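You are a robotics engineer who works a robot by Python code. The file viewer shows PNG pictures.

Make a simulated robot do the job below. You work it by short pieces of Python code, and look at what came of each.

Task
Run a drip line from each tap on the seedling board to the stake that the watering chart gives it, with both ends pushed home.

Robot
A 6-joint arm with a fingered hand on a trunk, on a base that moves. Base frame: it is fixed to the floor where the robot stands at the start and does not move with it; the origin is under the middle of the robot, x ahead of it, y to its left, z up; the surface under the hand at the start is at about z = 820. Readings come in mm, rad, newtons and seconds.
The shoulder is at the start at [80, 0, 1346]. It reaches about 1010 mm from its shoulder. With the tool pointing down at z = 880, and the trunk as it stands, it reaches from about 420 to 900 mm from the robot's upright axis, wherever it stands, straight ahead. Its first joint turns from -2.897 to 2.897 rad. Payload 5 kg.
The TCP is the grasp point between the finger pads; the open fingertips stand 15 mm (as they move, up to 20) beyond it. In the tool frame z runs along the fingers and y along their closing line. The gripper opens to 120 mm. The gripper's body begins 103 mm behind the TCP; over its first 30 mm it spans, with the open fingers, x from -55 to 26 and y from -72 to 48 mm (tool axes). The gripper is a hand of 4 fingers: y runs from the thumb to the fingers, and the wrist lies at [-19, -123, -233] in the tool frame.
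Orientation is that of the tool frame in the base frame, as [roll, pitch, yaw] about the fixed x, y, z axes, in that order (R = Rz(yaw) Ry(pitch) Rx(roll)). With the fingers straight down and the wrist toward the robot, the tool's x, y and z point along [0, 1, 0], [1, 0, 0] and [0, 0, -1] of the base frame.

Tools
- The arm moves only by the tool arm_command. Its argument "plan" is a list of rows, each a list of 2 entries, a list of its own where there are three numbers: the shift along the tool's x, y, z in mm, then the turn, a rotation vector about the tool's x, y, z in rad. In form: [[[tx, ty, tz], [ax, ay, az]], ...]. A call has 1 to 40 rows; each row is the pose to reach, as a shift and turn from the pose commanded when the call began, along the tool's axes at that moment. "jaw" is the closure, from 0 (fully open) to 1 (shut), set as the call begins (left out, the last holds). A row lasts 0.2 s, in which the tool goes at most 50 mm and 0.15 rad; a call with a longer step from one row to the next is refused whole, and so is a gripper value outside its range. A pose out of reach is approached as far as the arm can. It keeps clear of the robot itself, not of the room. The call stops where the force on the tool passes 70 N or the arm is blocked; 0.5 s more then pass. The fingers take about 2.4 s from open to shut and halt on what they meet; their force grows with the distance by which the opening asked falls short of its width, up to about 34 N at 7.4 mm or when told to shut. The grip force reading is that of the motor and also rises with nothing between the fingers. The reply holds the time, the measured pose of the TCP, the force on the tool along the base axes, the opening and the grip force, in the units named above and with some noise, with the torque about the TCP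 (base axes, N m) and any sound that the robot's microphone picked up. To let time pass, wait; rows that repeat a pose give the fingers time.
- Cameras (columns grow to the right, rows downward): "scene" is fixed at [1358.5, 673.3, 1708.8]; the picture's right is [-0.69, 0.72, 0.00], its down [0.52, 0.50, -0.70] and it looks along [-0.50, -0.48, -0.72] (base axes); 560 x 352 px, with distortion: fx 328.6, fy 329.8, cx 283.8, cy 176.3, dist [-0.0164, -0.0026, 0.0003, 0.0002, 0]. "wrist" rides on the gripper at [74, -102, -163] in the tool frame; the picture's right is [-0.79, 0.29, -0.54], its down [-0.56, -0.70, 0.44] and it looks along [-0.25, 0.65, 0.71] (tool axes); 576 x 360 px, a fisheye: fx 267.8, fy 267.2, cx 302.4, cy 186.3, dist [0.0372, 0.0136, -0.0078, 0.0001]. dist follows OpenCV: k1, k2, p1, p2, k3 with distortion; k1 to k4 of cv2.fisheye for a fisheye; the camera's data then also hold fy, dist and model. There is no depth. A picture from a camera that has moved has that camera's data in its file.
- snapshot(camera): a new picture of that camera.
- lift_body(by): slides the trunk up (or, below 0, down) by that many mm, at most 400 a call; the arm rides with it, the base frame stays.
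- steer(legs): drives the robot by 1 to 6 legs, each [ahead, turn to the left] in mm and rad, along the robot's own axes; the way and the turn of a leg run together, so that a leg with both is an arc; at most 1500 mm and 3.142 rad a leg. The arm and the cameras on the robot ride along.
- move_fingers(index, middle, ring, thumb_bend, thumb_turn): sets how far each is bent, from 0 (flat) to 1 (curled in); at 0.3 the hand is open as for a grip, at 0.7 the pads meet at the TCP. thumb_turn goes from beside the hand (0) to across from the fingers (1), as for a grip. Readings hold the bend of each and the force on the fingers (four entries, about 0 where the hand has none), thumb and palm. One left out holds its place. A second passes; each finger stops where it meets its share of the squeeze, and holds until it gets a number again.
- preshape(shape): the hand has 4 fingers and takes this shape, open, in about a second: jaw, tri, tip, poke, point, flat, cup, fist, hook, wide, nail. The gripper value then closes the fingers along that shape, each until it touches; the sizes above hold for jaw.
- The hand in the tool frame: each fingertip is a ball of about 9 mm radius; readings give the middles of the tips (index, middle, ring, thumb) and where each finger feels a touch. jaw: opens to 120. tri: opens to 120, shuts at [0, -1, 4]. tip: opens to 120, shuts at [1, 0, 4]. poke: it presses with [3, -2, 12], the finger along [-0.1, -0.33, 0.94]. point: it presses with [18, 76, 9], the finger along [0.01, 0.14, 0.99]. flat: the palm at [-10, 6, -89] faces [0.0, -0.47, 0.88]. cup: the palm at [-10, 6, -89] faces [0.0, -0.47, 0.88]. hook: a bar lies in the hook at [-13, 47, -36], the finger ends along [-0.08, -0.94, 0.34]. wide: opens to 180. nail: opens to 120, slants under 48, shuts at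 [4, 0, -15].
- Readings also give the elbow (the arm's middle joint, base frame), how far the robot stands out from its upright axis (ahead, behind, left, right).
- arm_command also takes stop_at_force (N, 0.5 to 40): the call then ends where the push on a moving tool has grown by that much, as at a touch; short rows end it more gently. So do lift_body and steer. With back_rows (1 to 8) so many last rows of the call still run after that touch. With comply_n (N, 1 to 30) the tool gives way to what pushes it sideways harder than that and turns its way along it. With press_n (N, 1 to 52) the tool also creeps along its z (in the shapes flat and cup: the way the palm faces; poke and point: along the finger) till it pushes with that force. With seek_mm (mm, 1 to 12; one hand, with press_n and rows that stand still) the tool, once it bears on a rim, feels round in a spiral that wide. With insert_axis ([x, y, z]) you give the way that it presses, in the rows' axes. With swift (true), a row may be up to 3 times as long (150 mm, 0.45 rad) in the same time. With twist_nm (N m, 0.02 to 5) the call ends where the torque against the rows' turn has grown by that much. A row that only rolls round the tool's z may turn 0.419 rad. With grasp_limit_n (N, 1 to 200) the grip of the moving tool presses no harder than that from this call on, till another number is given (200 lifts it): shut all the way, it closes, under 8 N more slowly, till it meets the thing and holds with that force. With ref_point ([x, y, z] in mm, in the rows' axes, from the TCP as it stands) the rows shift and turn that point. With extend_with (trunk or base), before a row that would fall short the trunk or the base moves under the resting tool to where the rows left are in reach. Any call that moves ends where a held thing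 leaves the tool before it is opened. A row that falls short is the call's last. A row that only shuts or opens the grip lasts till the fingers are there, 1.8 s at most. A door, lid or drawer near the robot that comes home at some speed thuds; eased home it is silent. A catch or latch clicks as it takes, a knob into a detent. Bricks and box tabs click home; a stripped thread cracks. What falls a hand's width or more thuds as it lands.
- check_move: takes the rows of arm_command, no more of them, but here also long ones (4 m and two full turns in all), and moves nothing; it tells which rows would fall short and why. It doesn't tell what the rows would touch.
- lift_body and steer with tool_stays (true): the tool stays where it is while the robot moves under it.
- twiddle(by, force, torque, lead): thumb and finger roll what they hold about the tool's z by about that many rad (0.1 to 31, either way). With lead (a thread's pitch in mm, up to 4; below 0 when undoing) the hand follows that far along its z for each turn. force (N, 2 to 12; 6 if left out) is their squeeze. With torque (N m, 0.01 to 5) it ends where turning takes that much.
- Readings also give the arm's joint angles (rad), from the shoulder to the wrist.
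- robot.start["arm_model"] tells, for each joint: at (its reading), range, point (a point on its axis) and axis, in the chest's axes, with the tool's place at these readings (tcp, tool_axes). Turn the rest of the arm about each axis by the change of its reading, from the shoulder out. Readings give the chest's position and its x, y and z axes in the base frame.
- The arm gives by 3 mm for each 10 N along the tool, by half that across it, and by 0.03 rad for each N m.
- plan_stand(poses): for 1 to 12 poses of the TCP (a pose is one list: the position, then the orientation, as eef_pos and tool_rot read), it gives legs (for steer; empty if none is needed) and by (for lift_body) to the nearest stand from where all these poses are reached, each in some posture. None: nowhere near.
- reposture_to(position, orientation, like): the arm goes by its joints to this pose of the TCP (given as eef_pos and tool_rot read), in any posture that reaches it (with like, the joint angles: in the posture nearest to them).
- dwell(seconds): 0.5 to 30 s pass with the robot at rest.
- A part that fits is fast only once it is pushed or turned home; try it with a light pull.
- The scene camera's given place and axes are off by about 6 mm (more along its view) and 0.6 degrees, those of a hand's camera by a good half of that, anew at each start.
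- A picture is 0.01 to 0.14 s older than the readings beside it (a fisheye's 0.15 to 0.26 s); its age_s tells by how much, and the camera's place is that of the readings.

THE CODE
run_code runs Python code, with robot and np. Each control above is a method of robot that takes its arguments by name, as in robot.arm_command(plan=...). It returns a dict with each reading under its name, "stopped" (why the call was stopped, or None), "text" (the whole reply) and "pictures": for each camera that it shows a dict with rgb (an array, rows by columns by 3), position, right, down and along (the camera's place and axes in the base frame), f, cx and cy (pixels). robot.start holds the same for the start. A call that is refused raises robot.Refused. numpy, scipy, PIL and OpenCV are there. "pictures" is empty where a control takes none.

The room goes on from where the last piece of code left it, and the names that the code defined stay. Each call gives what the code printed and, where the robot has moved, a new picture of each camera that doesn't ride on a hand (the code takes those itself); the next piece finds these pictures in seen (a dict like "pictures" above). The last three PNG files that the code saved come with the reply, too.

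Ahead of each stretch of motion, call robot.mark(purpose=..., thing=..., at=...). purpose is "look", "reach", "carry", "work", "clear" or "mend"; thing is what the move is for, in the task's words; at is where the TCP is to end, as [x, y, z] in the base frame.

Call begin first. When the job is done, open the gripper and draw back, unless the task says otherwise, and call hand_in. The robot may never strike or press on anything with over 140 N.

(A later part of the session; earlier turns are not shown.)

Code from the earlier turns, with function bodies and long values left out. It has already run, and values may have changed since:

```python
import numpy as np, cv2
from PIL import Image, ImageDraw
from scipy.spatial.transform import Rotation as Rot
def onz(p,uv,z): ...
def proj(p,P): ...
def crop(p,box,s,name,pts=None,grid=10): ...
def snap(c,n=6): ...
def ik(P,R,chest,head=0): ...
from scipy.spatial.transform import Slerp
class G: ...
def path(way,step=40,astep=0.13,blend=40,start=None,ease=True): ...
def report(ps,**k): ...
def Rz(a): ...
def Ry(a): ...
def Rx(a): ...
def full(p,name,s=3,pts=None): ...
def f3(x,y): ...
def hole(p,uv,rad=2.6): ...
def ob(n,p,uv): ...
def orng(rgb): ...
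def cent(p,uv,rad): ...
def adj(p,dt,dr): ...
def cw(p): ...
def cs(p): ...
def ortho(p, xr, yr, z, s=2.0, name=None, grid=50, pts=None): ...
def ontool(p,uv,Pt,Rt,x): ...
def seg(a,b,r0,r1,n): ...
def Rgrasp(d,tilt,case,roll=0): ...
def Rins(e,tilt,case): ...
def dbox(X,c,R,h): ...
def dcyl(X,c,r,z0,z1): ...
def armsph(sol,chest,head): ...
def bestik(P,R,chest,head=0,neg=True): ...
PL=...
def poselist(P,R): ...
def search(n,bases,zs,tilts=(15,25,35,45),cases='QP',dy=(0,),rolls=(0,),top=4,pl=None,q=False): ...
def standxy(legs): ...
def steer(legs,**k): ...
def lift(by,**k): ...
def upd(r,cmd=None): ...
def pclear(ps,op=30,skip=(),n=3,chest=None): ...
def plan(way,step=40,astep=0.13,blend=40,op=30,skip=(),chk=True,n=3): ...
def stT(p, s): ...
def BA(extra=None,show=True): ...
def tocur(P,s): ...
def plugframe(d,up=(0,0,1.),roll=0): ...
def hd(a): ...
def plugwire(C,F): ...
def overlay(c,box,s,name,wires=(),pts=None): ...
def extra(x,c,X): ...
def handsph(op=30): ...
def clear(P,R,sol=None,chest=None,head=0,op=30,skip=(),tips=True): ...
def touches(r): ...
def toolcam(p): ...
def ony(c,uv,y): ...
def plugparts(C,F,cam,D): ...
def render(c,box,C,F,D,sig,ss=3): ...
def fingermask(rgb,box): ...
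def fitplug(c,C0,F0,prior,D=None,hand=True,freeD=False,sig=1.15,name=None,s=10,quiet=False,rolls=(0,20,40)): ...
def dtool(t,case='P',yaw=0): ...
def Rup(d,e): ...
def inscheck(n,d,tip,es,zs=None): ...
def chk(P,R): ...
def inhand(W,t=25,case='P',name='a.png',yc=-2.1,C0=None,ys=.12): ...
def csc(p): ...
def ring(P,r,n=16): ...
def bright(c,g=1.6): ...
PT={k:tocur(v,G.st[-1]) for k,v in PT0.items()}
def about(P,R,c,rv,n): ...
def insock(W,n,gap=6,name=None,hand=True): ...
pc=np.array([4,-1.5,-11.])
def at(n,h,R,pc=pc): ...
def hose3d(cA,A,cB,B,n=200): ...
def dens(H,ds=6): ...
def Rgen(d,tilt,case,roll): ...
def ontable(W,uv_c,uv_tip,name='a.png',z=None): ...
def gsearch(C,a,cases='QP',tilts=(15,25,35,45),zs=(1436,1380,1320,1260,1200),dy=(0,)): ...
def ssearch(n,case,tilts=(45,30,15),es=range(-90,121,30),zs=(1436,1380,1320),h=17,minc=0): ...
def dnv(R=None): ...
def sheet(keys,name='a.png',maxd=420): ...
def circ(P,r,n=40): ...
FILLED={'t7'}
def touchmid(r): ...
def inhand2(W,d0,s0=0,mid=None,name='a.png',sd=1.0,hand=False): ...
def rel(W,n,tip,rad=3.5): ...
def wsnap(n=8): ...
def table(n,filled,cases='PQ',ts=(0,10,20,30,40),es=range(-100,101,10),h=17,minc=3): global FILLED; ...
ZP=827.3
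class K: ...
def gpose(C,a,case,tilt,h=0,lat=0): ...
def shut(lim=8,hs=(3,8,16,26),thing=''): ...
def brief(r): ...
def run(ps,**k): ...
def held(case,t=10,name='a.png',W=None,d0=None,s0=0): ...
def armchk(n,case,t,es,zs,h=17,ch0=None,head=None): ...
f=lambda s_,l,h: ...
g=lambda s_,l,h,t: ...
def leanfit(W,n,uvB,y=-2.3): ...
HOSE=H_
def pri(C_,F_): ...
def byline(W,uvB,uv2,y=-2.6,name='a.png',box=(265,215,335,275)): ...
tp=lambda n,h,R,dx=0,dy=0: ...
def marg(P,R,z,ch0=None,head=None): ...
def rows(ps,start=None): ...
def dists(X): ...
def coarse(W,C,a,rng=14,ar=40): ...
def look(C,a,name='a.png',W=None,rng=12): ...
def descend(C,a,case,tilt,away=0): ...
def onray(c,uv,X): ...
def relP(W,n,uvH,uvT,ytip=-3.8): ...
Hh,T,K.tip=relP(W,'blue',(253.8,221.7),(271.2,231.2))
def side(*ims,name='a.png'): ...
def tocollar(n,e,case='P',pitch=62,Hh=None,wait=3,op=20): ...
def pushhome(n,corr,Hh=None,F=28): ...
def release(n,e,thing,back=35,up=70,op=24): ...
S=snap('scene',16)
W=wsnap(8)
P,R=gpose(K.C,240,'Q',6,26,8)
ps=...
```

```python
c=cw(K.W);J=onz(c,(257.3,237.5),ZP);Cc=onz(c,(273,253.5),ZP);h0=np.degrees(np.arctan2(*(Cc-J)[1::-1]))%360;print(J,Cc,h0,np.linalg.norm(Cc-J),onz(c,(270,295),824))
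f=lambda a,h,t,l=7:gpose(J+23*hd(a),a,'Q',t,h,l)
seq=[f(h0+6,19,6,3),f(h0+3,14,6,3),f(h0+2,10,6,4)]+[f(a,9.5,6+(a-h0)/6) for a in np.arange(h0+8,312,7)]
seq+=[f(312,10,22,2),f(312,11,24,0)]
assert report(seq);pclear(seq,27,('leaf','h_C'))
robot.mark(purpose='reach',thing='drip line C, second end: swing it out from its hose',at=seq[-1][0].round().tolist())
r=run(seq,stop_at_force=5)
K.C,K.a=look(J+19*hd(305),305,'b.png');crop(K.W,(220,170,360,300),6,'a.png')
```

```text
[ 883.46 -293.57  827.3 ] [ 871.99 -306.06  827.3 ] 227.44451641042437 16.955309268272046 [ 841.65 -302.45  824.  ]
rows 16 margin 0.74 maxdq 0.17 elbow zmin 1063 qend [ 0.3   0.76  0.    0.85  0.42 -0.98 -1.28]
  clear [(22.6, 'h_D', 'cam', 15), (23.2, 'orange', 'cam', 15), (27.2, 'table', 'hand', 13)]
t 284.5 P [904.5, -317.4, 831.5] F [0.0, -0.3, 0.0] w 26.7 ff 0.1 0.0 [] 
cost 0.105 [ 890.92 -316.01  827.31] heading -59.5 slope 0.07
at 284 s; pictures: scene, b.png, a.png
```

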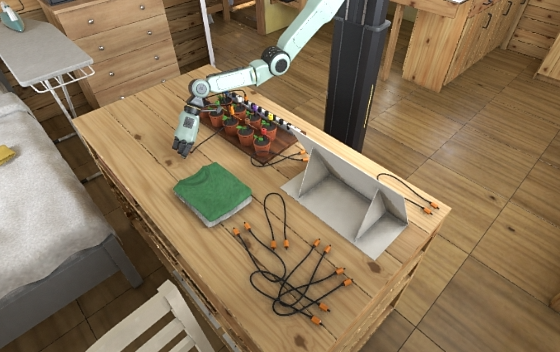

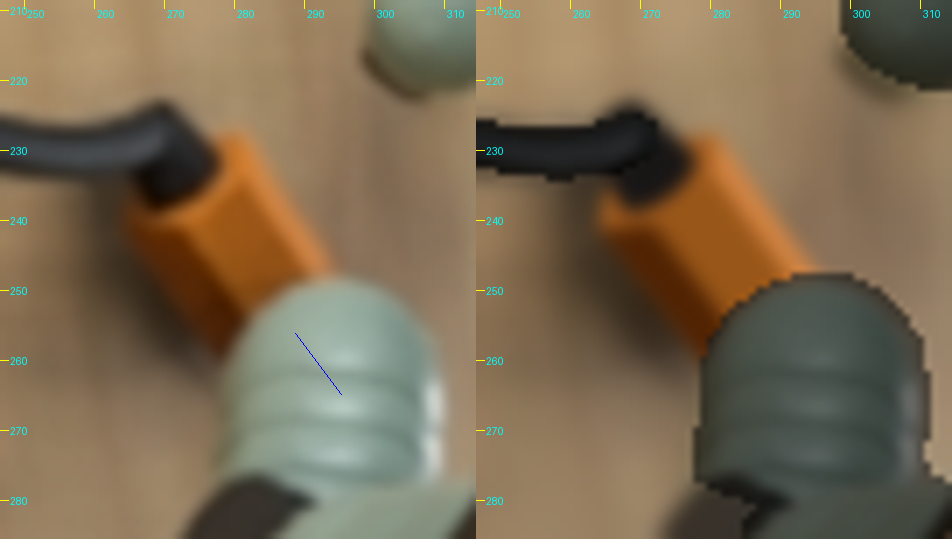

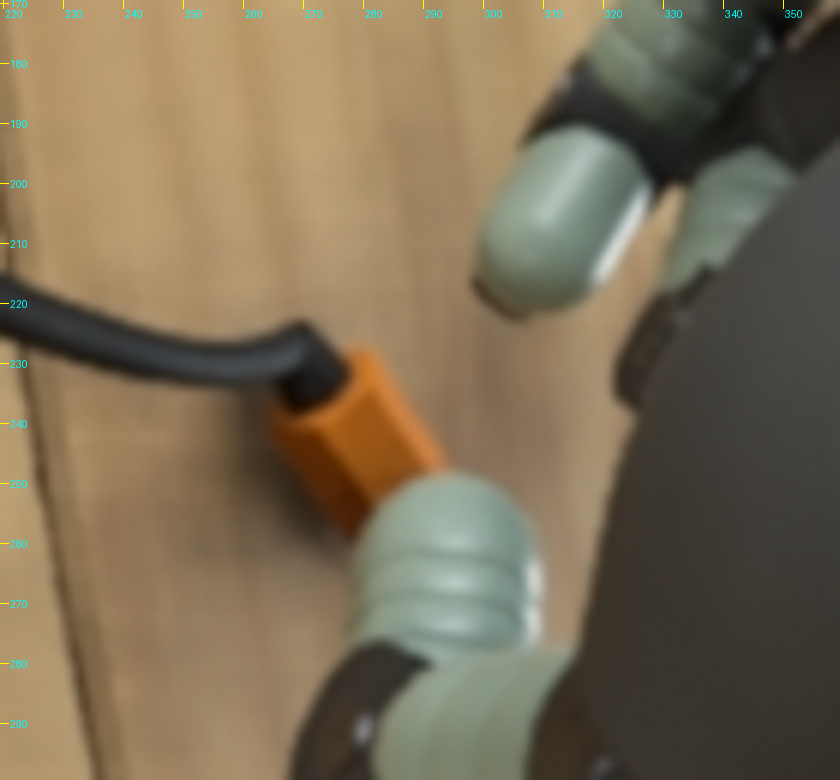

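```python
for t in (25,30,35): P,R=gpose(K.C,K.a,'Q',t);print(t,clear(P,R,op=27,skip=('leaf','h_C'))[:2],marg(P,R,1340))
table('t8',FILLED,cases='Q',ts=(15,20,25,30,35),es=range(10,41,5),minc=-20)
print([marg(*at('t8',17,Rins(22,p,'Q')),1340) for p in(15,25,35)],marg(*at('t8',27,Rins(22,60,'Q')),1340))
P,R=gpose(K.C,K.a,'Q',30,13);run([(G.cP*.5+P*.5,Slerp([0,1],Rot.from_matrix([G.cR,R]))(.5).as_matrix()),(P,R),(P,R)])
dz=descend(K.C,K.a,'Q',30)
W=wsnap(4);C,a=look(K.C,K.a,'b.png',W,6);print('in tool',(W['R'].T@(C-W['P'])).round(1))
```

```text
25 [(17.0, 'table', 'hand'), (18.7, 'orange', 'cam')] 0.75
30 [(16.3, 'table', 'hand'), (16.7, 'orange', 'cam')] 0.81
35 [(4.4, 'pots', 'cam'), (15.4, 'table', 'hand')] 0.85
t8 Q 15 10:4 15:7 20:3 25:-1 30:-6 35:-8 40:-8
t8 Q 20 10:4 15:7 20:6 25:1 30:-2 35:-4 40:-4
t8 Q 25 10:3 15:7 20:9 25:5 30:1 35:0 40:0
t8 Q 30 10:3 15:6 20:10 25:9 30:6 35:3 40:1
t8 Q 35 10:3 15:6 20:9 25:11 30:8 35:5 40:3
[0.59, 0.48, 0.4] 0.26
t 285.3 P [896.9, -324.7, 832.7] F [0.5, 0.3, -0.1] w 26.7 ff 0.0 0.0 [] 
t 287.1 P [898.2, -323.7, 818.8] F [0.7, -0.3, 0.0] w 27.8 ff 0.4 0.1 [] stopped in row 6: the force on the tool changed by as much as was aske
touch [] dz -0.5
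cost 0.194 [ 889.77 -313.57  827.29] heading -58.4 slope -0.01
in tool [  6.5  -1.2 -13.1]
at 287 s; pictures: scene, b.png
```

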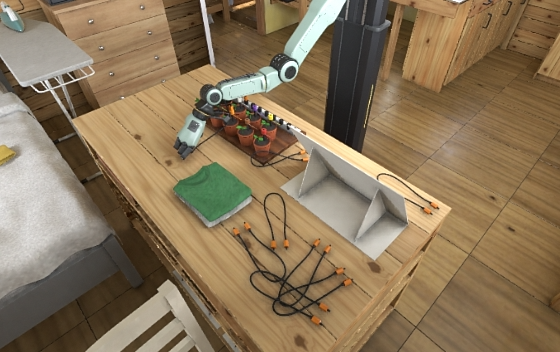

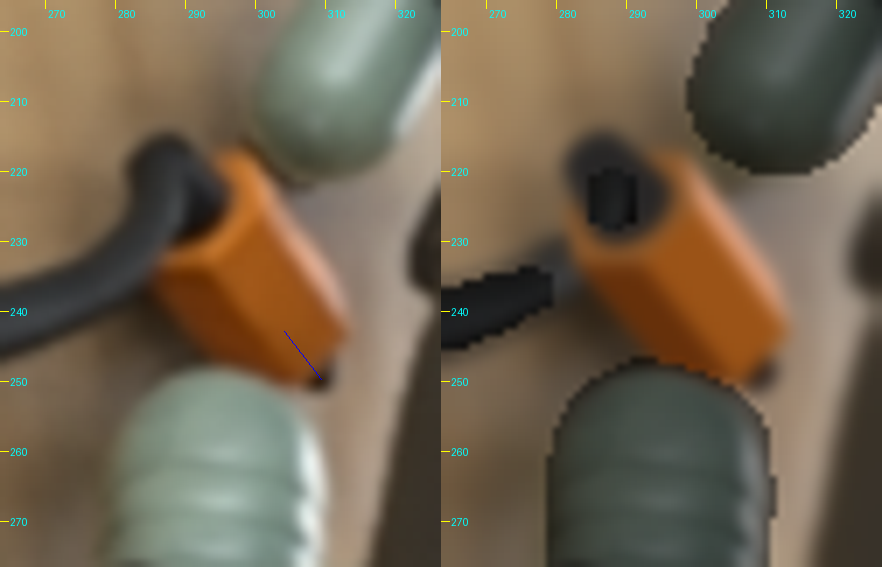

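```python
def shut(lim=8,hs=(3,8,16,26),thing='',shift=np.zeros(3)):
    P=G.cP+shift;R=G.cR
    run([(P,R)]*3,press_n=3,insert_axis=dnv())
    r=run([(G.cP,G.cR)]*4,press_n=3,insert_axis=dnv(),jaw=1.0,grasp_limit_n=lim)
    P=G.cP.copy();R=G.cR;robot.mark(purpose='carry',thing=thing,at=(P+[0,0,hs[-1]]).round().tolist())
    return run([(P+[0,0,z],R) for z in hs])
r=shut(9,thing='drip line C, second end, to tap 8',shift=-3.5*hd(K.a));print(r['fingertips'])
held('Q',28)
```

```text
t 287.9 P [895.5, -320.7, 818.4] F [0.0, 1.1, 2.5] w 27.7 ff 3.2 0.1 ['mean force: [0.66, -1.07, 2.96]', 'touch: [[8.6, 17.9, -6.9], -, -, -]'] 
t 290.2 P [894.7, -320.3, 819.1] F [-0.3, 0.0, 3.2] w 9.3 ff 9.3 7.7 ['mean force: [0.76, 0.66, 2.89]', 'touch: [[5.1, 6.7, -9.5], -, -, [3.1, -9.1, -10.7]]'] 
t 291.4 P [894.6, -320.9, 844.1] F [0.5, 0.6, 0.5] w 6.4 ff 3.0 2.9 ['touch: [[1.1, 4.5, -7.7], -, -, [1.9, -7.8, -11.3]]'] 
[[5.1, 11.5, -13.9], [-10.6, -4.6, -65.4], [-32.8, -6.2, -75.5], [2.8, -15.2, -16.3]]
cost 0.303 C [  3.43  -1.32 -12.65] d [-0.93 -0.35  0.09] tilt 174.3 yaw -20.2 tip [-15.71  -8.41 -10.73] pinch along -0.5 off [ 0.53 -0.71  2.7 ]
at 291 s; pictures: scene, a.png
```

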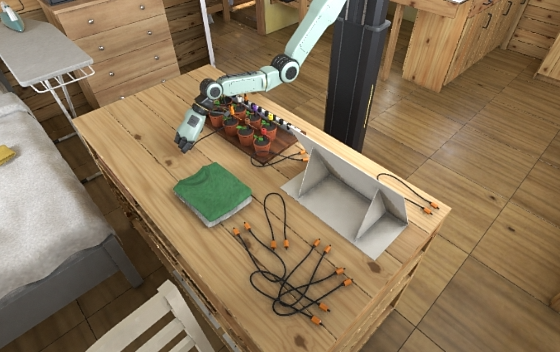

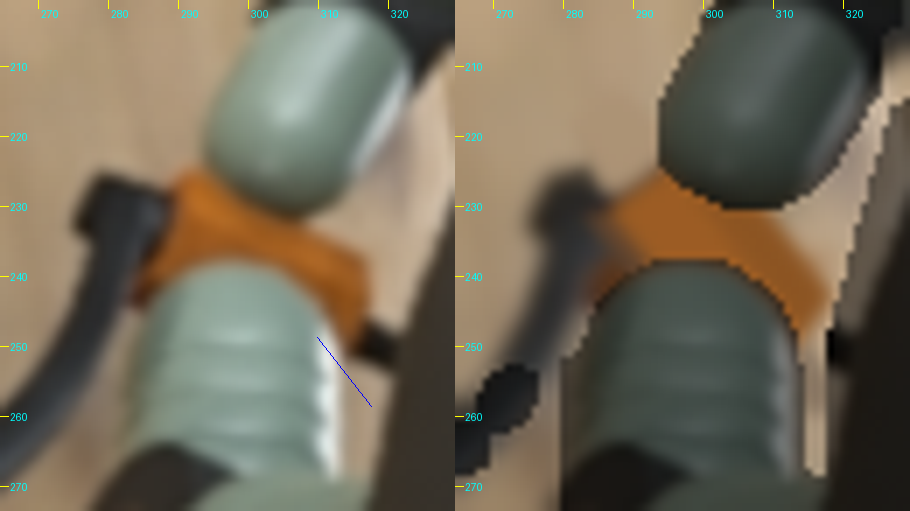

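```python
byline(K.W,(286.5,234),(321,251.5),name=None)
for by in(-300,-400,-450,-500,-560):
  for z in(1340,1420):
    ch=np.array([56,by]);m=lambda PR:marg(*PR,z,ch,0.0)
    print(by,z,'t8',m(at('t8',17,Rins(20,15,'P'))),m(at('t8',27,Rins(20,55,'P'))),'t9',m(at('t9',17,Rins(22,15,'P'))),m(at('t9',27,Rins(22,55,'P'))),'t6',m(at('t6',17,Rins(-30,15,'P'))),m(at('t6',27,Rins(-30,55,'P'))),
      'green',m(at('green',17,Rins(-32,15,'P'))),m(at('green',27,Rins(-32,55,'P'))),'pink',m(at('pink',17,Rins(25,15,'P'))),m(at('pink',27,Rins(25,55,'P'))),'picks',m(gpose([880,-320],0,'P',25)),m(gpose([805,-30],90,'P',25)),m(gpose([850,-400],60,'P',25)))
print(PL)
```

```text
C [ 1.5 -2.6 -9.6] tilt -8.5 tip [-18.7  -2.6 -12.6] len 28.7
-300 1340 t8 0.08 -0.18 t9 -0.02 -0.25 t6 0.3 0.14 green 0.42 0.41 pink 0.15 -0.14 picks 0.64 1.01 1.01
-300 1420 t8 -0.03 -0.06 t9 -0.08 -0.13 t6 0.42 0.32 green 0.62 0.58 pink 0.02 -0.03 picks -9 0.77 0.78
-400 1340 t8 0.24 -0.04 t9 0.15 -0.13 t6 0.33 0.13 green 0.42 0.41 pink 0.28 -0.07 picks 0.43 0.86 1.0
-400 1420 t8 0.01 0.09 t9 -0.02 -0.0 t6 0.57 0.31 green 0.62 0.54 pink 0.13 0.04 picks -9 0.53 0.86
-450 1340 t8 0.26 0.04 t9 0.24 -0.06 t6 0.37 0.16 green 0.44 0.41 pink 0.36 -0.03 picks 0.11 0.71 1.0
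-450 1420 t8 0.03 0.19 t9 0.0 0.08 t6 0.62 0.34 green 0.64 0.54 pink 0.17 0.09 picks -9 0.26 0.87
-500 1340 t8 0.28 0.13 t9 0.25 0.03 t6 0.44 0.2 green 0.49 0.44 pink 0.43 0.03 picks -9 0.5 1.0
-500 1420 t8 0.05 0.29 t9 0.02 0.17 t6 0.67 0.38 green 0.69 0.57 pink 0.21 0.15 picks -9 -9 0.85
-560 1340 t8 0.34 0.24 t9 0.29 0.14 t6 0.54 0.29 green 0.57 0.5 pink 0.48 0.09 picks -9 -9 1.0
-560 1420 t8 0.1 0.41 t9 0.06 0.3 t6 0.77 0.46 green 0.76 0.62 pink 0.25 0.22 picks -9 -9 0.8
{'A1': (469, 556, 90), 'A2': (508, 550, 88), 'B1': (465, 101, 152), 'B2': (482, 136, 150), 'C1': (780, -5, 0), 'C2': (786, 34, -3), 'D1': (821, -275, 103), 'D2': (858, -262, 102), 'E1': (963.5, 255.5, 45), 'E2': (934, 282.5, 45), 'F1': (1010, 133, -103), 'F2': (971.5, 142.7, -103), 'G1': (862, 349, -174), 'G2': (859, 388, -174), 'H1': (893, 461, 167), 'H2': (906, 498, 167), 'I1': (1012, 494, 97), 'I2': (1053, 502, 97)}
at 291 s; pictures: none, as the robot has not moved
```

```python
MRc=np.array([56,-520]);
Cl=np.array([705,-705,ZP]);al=-62
print([marg(*gpose(Cl,al,'P',t),z,MRc,0.) for t in(15,25) for z in(1340,1380)],[marg(*gpose(Cl,al,'Q',t),1340) for t in(0,15,25)])
Pl,Rl=gpose(Cl,al,'Q',18)
HOSE.pop('C',None)
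way=[((885,-345,930),Rgrasp(-60,28,'Q')),((830,-450,1090),Rgrasp(-65,35,'Q')),((745,-590,1090),Rgrasp(-68,35,'Q')),(Pl+[0,15,110],Rgrasp(al,24,'Q')),(Pl+[0,0,18],Rl)]
ps=plan(way,step=34,astep=.13,blend=35,op=8,skip=('leaf',))
if ps:
    robot.mark(purpose='carry',thing='drip line C, second end: set it where the other grip reaches it',at=Pl.round().tolist())
    r=run(ps,grasp_limit_n=12)
    if not r['stopped']:
        r=run([(Pl+[0,0,z],Rl) for z in(13,9,6,3,1)],stop_at_force=3.5)
    W=wsnap(5);S=snap('scene',8);side(crop(bright(W,1.2),(240,190,350,290),6,None),crop(S,(150,55,280,165),7,None))
```

```text
[0.01, 0.13, 0.05, 0.16] [-9, -9, 0.13]
UNREACH [21, 22]
would fall short: row 22, 23 (row 22: the arm is stretched; short by 3.0 mm and 0.0 rad; the last pose is in reach with the trunk moved by -50.0 mm; with extend_with the robot looks for a place from which the rows are in reach)
at 291 s; pictures: scene
```

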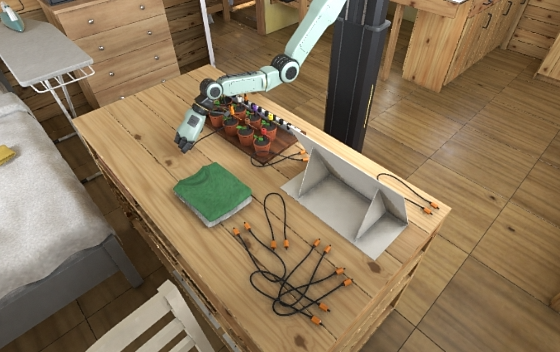

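```python
o=[]
for x in range(600,801,25):
  for y in range(-720,-579,20):
    for a in range(-70,1,10):
      if clear(*gpose([x,y],a,'P',22),op=27,skip=('leaf',))[0][0]<8 or clear(*gpose([x,y],a,'Q',22),op=27,skip=('leaf',))[0][0]<8: continue
      o.append((min(marg(*gpose([x,y],a,'P',22),1370,MRc,0.),marg(*gpose([x,y],a,'Q',22),1340)),x,y,a))
o.sort(reverse=True);print(o[:14])
```

```text
[(0.29, 625, -580, -10), (0.28, 650, -580, -10), (0.27, 625, -600, -10), (0.26, 600, -600, -10), (0.26, 600, -640, -20), (0.24, 625, -620, -20), (0.23, 675, -580, -20), (0.23, 650, -600, -20), (0.23, 600, -620, -10), (0.23, 600, -620, -20), (0.22, 600, -580, -10), (0.21, 625, -600, -20), (0.2, 750, -580, -40), (0.2, 600, -580, 0)]
at 291 s; pictures: none, as the robot has not moved
```

```python
Cl=np.array([675,-690,ZP]);al=-55
print([marg(*gpose(Cl,al,'P',22),z,MRc,0.) for z in(1340,1380,1420)],marg(*gpose(Cl,al,'Q',25),1340))
Pl,Rl=gpose(Cl,al,'Q',25)
way=[((885,-345,930),Rgrasp(-60,28,'Q')),((825,-450,1090),Rgrasp(-62,38,'Q')),((730,-590,1090),Rgrasp(-62,38,'Q')),(Pl+[0,15,110],Rgrasp(al,28,'Q')),(Pl+[0,0,18],Rl)]
ps=plan(way,step=34,astep=.13,blend=35,op=8,skip=('leaf',))
if ps:
    robot.mark(purpose='carry',thing='drip line C, second end: set it where the other grip reaches it',at=Pl.round().tolist())
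    r=run(ps,grasp_limit_n=12)
    if not r['stopped']:
        r=run([(Pl+[0,0,z],Rl) for z in(13,9,6,3,1)],stop_at_force=3.5)
    W=wsnap(5);S=snap('scene',8);side(crop(bright(W,1.2),(240,190,350,290),6,None),crop(S,(150,55,280,165),7,None))
```

```text
[-0.0, 0.09, 0.19] 0.43
rows 23 margin 0.45 maxdq 0.16 elbow zmin 1039 qend [ 0.95  0.85  0.    0.71  0.69 -1.2  -1.83]
  clear [(15.9, 'orange', 'cam', 0), (21.9, 'h_D', 'cam', 0), (35.0, 'table', 'hand', 22)]
t 294.0 P [809.4, -472.7, 1090.4] F [0.1, 0.3, 0.0] w 0.0 ff 0.1 0.0 ['heard: thud'] stopped in row 12: the held thing left the tool; the commanded pose is
at 294 s; pictures: scene, a.png
```

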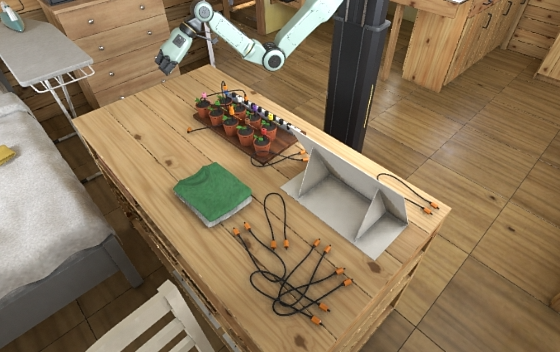

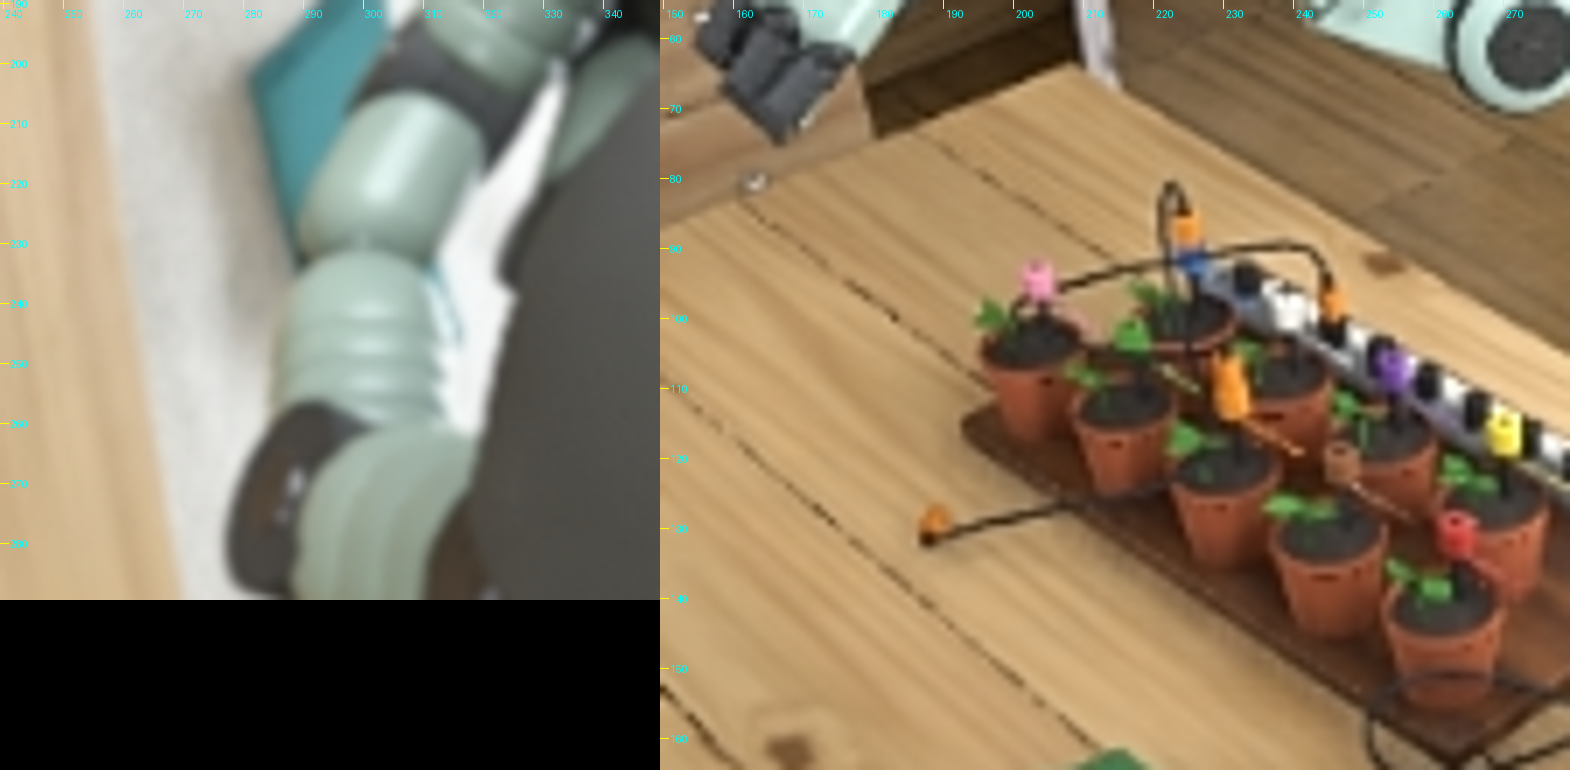

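```python
import inspect
S=snap('scene',16);W=wsnap(10)
full(W,2,'w.png') if False else None
im=Image.fromarray(np.clip(W['rgb'],0,255).astype(np.uint8)).resize((1152,720),Image.LANCZOS);im.save('w.png')
crop(S,(130,70,330,200),6,'s.png')
ortho(csc(S),(450,950),(-650,150),827,1.6,'o.png')
print(G.P,G.q)
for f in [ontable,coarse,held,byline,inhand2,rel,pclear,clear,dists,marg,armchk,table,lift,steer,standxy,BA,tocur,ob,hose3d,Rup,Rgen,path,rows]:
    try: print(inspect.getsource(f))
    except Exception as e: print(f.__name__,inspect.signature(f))
```

```text
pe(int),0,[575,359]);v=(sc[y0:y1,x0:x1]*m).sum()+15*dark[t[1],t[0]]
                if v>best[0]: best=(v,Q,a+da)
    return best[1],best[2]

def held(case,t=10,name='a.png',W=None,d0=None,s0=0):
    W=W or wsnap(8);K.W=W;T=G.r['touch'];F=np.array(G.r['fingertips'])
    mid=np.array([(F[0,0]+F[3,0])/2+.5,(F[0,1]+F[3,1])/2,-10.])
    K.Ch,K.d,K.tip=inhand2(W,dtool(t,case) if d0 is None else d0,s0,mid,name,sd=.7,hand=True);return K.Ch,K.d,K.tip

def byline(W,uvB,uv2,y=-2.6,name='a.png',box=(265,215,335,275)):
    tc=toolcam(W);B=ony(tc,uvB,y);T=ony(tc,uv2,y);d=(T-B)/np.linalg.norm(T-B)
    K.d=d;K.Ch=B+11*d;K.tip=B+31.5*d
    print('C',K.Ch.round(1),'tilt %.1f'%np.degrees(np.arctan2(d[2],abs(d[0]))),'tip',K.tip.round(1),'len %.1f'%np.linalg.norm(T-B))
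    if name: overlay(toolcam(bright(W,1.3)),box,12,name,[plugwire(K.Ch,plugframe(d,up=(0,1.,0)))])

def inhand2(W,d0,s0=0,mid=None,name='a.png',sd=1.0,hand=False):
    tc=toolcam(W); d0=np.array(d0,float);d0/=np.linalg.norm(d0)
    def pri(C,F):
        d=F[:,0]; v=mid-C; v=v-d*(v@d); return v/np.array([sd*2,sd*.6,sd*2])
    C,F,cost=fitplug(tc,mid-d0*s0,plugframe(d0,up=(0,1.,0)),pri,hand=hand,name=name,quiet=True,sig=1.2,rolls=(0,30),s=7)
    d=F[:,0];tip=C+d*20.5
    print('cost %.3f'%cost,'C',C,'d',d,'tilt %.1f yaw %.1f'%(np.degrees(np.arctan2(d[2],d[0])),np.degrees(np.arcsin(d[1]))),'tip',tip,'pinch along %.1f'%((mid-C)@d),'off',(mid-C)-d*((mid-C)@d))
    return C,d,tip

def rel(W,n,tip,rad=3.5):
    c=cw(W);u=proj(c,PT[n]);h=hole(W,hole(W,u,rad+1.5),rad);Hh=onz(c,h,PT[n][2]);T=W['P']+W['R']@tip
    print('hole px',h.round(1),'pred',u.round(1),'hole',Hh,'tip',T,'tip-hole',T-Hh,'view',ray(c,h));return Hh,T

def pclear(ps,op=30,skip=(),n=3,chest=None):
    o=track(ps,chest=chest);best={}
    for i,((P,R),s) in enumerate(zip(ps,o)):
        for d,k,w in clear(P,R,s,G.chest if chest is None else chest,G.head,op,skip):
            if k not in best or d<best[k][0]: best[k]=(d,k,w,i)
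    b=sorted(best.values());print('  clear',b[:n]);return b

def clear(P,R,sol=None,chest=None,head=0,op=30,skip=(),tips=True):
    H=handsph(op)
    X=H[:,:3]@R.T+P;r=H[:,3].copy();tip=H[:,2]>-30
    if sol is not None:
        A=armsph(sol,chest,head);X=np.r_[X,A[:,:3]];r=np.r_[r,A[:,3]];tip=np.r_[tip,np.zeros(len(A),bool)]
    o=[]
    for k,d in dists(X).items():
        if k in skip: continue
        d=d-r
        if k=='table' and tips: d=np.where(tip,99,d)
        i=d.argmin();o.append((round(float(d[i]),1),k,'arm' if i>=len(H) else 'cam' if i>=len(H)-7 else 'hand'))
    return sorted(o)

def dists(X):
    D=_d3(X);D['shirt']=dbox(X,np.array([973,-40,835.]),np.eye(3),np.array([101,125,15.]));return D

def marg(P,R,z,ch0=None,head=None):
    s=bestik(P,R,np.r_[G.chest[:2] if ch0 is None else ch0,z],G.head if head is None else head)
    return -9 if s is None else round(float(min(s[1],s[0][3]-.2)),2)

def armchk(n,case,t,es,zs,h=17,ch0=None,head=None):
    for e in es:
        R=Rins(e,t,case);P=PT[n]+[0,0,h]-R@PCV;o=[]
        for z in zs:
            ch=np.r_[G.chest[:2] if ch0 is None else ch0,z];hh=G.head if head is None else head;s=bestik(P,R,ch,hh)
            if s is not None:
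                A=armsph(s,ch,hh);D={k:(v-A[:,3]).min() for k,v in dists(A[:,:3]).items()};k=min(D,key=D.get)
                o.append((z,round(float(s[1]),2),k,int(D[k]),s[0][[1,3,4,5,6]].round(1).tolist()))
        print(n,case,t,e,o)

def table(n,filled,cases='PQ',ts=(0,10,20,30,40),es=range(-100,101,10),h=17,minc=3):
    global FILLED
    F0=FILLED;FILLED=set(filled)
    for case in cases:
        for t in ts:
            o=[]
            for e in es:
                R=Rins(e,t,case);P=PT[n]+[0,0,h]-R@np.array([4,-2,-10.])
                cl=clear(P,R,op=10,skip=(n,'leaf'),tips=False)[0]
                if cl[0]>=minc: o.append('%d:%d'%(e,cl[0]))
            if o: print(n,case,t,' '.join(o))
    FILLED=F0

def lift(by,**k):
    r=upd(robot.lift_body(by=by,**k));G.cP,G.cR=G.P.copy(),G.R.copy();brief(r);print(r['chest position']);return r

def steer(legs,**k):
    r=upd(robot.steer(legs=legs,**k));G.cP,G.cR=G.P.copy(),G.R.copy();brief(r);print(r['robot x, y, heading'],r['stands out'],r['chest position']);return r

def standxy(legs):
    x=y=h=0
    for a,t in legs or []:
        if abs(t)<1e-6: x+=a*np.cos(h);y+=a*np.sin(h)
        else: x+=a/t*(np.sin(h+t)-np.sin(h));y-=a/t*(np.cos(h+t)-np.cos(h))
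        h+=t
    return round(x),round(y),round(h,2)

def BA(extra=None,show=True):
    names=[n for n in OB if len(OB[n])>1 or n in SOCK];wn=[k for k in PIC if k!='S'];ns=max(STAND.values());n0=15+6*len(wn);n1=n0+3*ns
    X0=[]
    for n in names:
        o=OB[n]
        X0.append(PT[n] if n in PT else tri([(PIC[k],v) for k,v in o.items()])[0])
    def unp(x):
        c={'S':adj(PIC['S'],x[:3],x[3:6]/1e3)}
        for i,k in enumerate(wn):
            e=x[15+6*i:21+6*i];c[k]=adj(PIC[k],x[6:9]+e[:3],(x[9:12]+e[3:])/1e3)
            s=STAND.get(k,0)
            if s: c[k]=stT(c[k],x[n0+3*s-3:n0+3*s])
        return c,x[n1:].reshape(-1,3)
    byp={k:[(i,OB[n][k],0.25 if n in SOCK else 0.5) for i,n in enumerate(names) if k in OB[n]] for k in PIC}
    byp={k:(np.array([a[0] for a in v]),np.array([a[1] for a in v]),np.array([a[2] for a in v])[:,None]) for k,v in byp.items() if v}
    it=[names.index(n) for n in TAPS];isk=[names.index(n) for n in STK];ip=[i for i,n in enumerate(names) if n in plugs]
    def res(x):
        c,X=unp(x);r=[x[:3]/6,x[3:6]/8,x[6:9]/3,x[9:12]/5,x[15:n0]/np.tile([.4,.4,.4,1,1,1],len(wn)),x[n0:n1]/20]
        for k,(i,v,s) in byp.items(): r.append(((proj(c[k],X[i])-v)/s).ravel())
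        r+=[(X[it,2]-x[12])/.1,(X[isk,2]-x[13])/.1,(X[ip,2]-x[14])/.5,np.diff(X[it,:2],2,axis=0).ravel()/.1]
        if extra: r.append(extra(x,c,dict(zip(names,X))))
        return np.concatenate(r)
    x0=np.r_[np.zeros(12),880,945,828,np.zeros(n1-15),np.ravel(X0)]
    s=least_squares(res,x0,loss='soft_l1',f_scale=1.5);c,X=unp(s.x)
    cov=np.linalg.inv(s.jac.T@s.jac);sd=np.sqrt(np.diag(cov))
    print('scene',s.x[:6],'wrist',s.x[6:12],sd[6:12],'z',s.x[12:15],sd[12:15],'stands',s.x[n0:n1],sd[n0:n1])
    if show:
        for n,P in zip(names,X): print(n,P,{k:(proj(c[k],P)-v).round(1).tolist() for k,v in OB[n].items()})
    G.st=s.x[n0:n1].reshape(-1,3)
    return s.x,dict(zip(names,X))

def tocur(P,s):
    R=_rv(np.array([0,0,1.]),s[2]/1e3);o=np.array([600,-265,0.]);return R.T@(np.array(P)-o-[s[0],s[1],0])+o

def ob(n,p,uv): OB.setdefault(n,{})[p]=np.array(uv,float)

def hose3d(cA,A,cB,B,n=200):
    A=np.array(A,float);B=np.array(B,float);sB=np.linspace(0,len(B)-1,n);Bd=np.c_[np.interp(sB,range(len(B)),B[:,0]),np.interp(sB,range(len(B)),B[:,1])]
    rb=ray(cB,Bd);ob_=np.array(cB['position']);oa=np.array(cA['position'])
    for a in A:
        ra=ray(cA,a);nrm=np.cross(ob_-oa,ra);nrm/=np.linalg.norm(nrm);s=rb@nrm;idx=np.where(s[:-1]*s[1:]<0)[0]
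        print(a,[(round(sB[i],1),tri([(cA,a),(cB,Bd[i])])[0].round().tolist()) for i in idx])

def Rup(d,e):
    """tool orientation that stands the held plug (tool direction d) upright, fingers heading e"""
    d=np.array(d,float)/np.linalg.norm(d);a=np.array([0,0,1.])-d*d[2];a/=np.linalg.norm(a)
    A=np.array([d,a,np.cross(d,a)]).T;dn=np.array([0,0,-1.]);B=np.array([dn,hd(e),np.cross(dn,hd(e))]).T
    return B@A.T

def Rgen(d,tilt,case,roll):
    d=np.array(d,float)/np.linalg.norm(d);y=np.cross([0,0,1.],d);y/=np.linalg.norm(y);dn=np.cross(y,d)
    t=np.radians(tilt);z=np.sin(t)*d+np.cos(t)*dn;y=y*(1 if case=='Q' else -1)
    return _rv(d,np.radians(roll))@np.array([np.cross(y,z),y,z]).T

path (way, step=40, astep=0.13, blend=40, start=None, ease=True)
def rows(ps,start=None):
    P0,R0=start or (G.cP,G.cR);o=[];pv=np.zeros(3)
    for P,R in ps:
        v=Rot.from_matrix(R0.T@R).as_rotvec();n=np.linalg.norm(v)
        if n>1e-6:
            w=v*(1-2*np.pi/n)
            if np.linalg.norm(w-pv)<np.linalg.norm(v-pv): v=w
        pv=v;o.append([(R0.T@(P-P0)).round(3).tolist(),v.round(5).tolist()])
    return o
at 294 s; pictures: w.png, s.png, o.png
```

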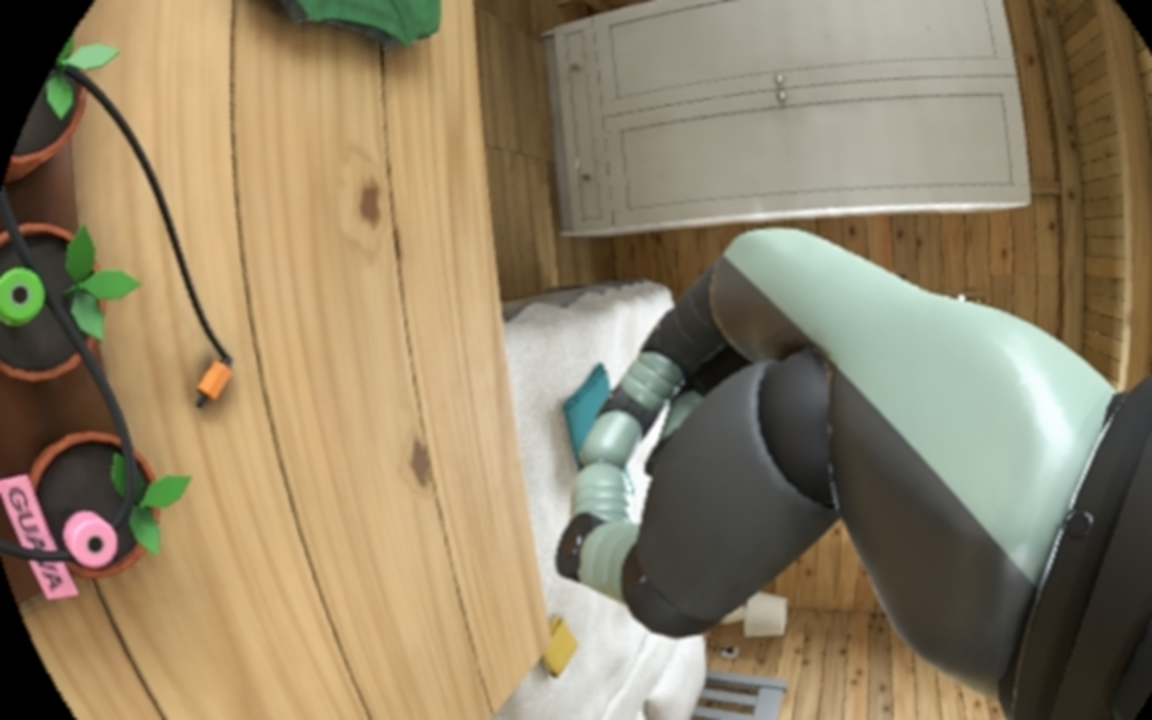

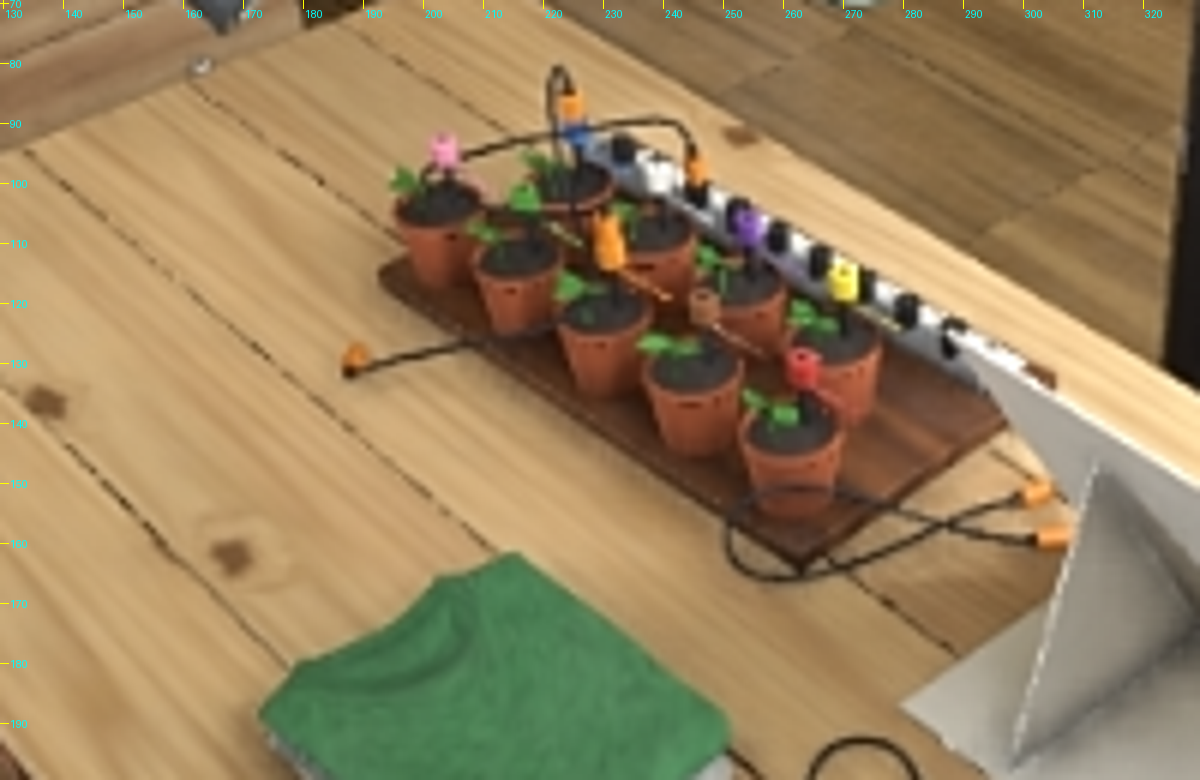

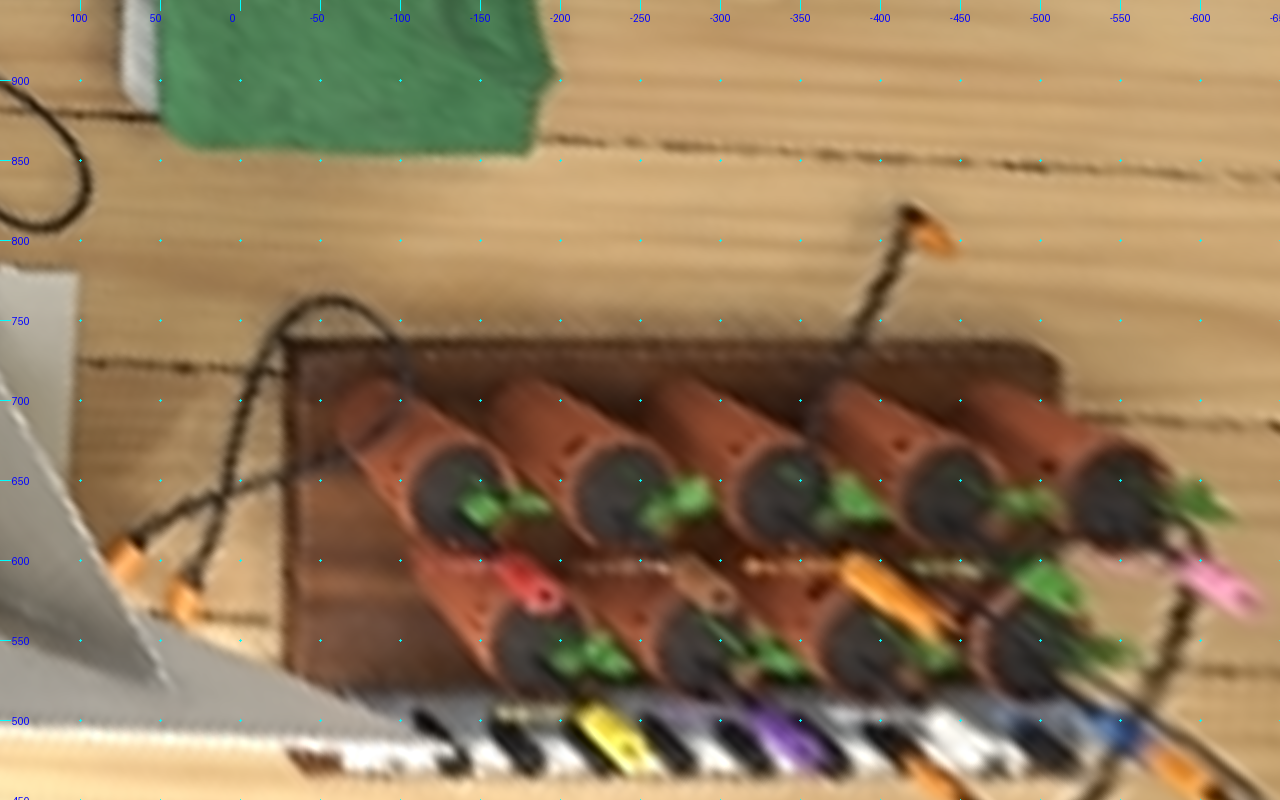

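```python
crop(bright(W,1.3),(0,0,140,230),5,'w.png')
crop(bright(S,1.3),(180,72,250,137),16,'s.png')
print(W['position'],HOSE.keys())
```

```text
[ 642.6 -384.5 1175.1] dict_keys(['D'])
at 294 s; pictures: w.png, s.png
```

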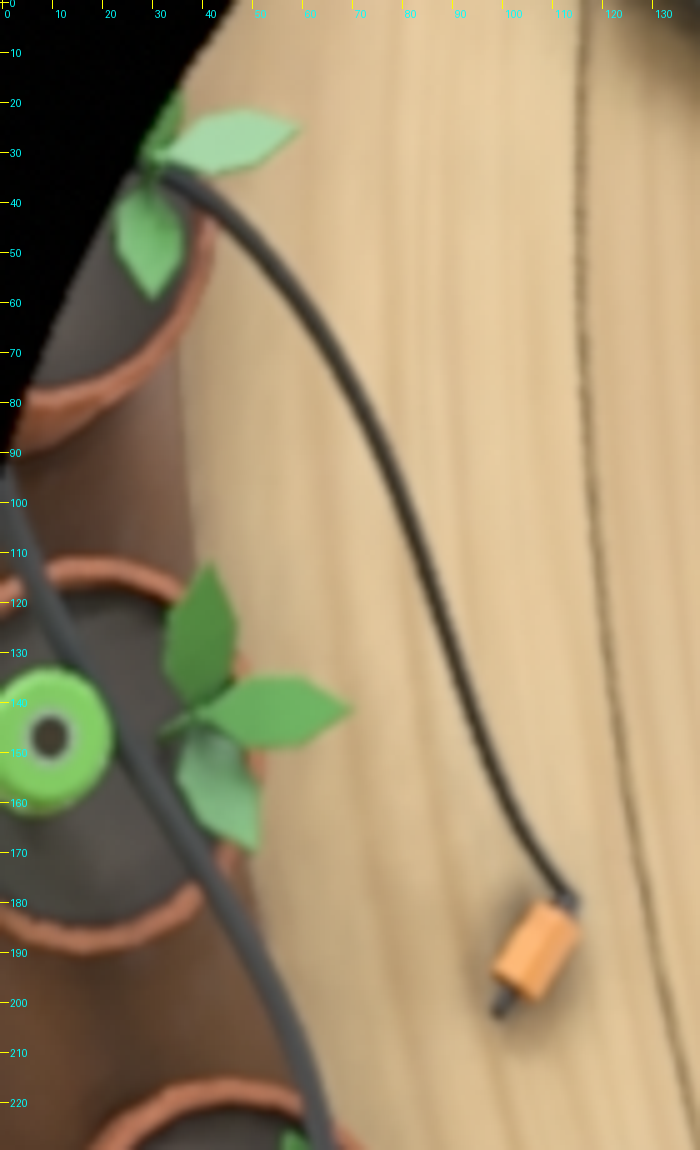

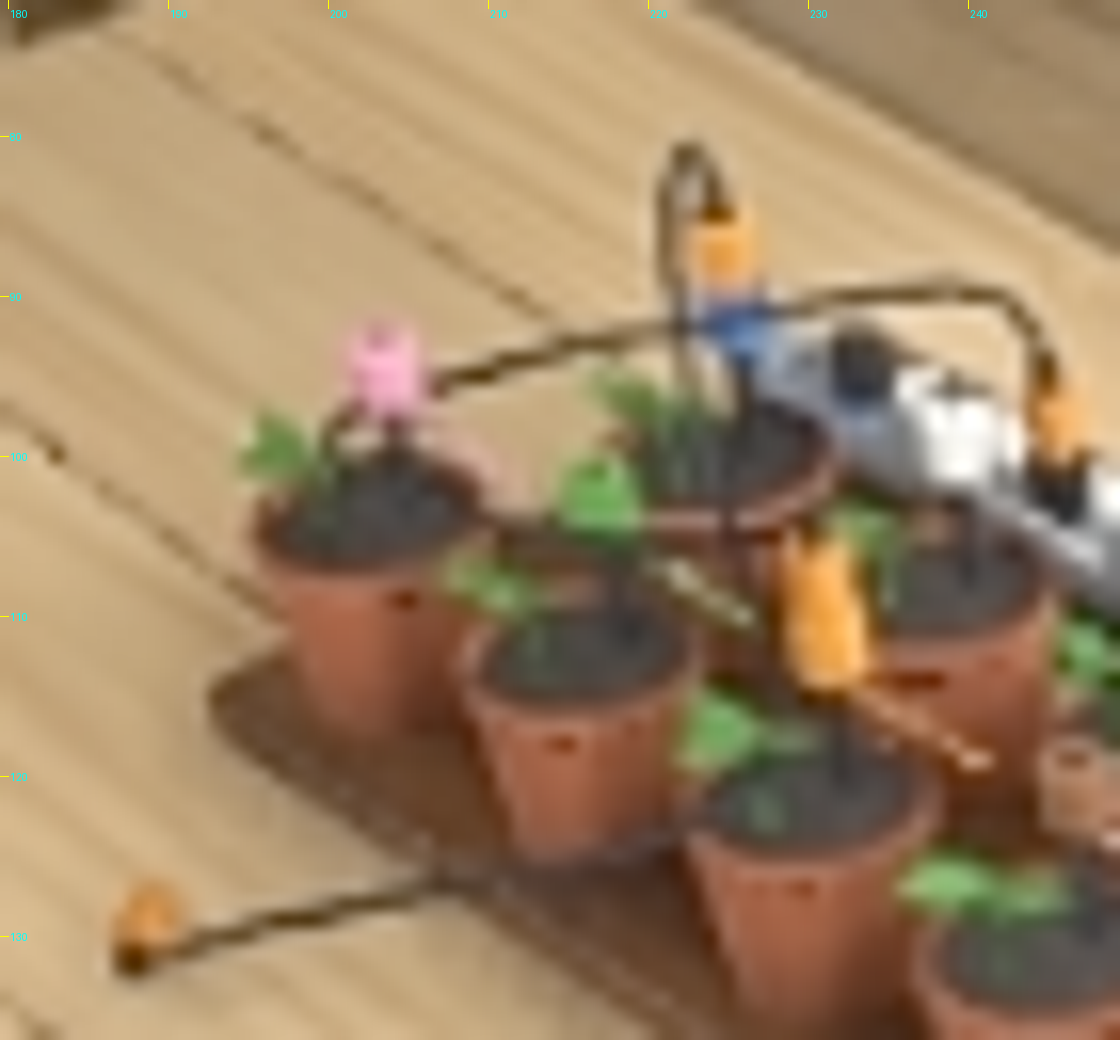

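```python
hose3d(cw(W),[(112,178),(103,164),(95,145),(88,122),(80,98),(70,76),(60,59),(50,47),(40,39),(32,34.5)],csc(S),[(188,131.5),(194,130),(200,128.3),(206,126.8),(212,126),(218,124.8),(222,123.5),(226,122),(230,119),(227,113),(225,106),(222.5,96),(221,86),(222,81)])
C,a=ontable(W,(106.3,190),(99,202),'a.png')
print(HOSE['D'].round())
c=cw(W)
for n in('orange','green'): print(n,proj(c,PT[n]),proj(c,PT[n]+[13,0,-52]))
```

```text
[112. 178.] [(np.float64(0.0), [815.0, -420.0, 827.0])]
[103. 164.] [(np.float64(0.8), [802.0, -399.0, 837.0])]
[ 95. 145.] [(np.float64(1.6), [790.0, -374.0, 851.0])]
[ 88. 122.] [(np.float64(2.5), [780.0, -347.0, 866.0])]
[80. 98.] [(np.float64(3.3), [769.0, -322.0, 879.0])]
[70. 76.] [(np.float64(4.2), [757.0, -300.0, 887.0])]
[60. 59.] [(np.float64(5.0), [745.0, -284.0, 894.0])]
[50. 47.] [(np.float64(5.9), [733.0, -273.0, 899.0])]
[40. 39.] [(np.float64(6.6), [722.0, -266.0, 902.0])]
[32.  34.5] [(np.float64(7.1), [714.0, -263.0, 904.0])]
cost 0.066 [ 802.14 -432.17  827.31] heading -141.7 slope -0.02
[[ 525. -356.  912.]
 [ 527. -356.  918.]
 [ 529. -355.  923.]
 [ 533. -356.  927.]
 [ 538. -357.  931.]
 [ 542. -358.  935.]
 [ 547. -359.  938.]
 [ 552. -362.  941.]
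 [ 557. -364.  942.]
 [ 562. -367.  943.]
 [ 567. -371.  943.]
 [ 572. -374.  942.]
 [ 576. -378.  942.]
 [ 581. -382.  941.]
 [ 586. -386.  940.]
 [ 590. -390.  940.]
 [ 595. -393.  939.]
 [ 599. -397.  939.]
 [ 604. -401.  938.]
 [ 608. -405.  937.]
 [ 612. -409.  936.]
 [ 616. -414.  935.]
 [ 621. -418.  933.]
 [ 624. -422.  932.]
 [ 628. -426.  930.]
 [ 632. -431.  928.]
 [ 636. -435.  926.]
 [ 640. -439.  924.]
 [ 643. -443.  923.]
 [ 647. -448.  921.]
 [ 651. -452.  919.]
 [ 655. -456.  917.]
 [ 659. -461.  916.]
 [ 664. -462.  915.]
 [ 670. -463.  915.]
 [ 676. -464.  915.]
 [ 682. -465.  915.]
 [ 688. -465.  915.]
 [ 693. -465.  915.]
 [ 695. -459.  917.]
 [ 697. -454.  919.]
 [ 700. -449.  921.]
 [ 702. -443.  922.]
 [ 704. -438.  924.]
 [ 706. -433.  926.]
 [ 709. -428.  928.]
 [ 711. -422.  929.]
 [ 712. -417.  931.]
 [ 711. -411.  932.]
 [ 710. -405.  933.]
 [ 709. -399.  934.]
 [ 708. -393.  935.]
 [ 707. -388.  936.]
 [ 706. -382.  937.]
 [ 705. -376.  938.]
 [ 705. -370.  939.]
 [ 704. -364.  940.]
 [ 703. -358.  941.]
 [ 701. -353.  943.]
 [ 699. -347.  944.]
 [ 697. -342.  946.]
 [ 695. -336.  947.]
 [ 693. -331.  949.]
 [ 692. -325.  950.]
 [ 690. -320.  952.]
 [ 688. -314.  953.]
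 [ 687. -309.  955.]
 [ 686. -303.  958.]
 [ 685. -298.  960.]
 [ 684. -293.  963.]
 [ 683. -287.  965.]
 [ 682. -282.  968.]
 [ 682. -276.  970.]
 [ 681. -271.  973.]]
orange [ 4.54 18.07] [ 9.22 44.31]
green [ 10.65 142.92] [ 17.83 147.56]
at 294 s; pictures: a.png
```

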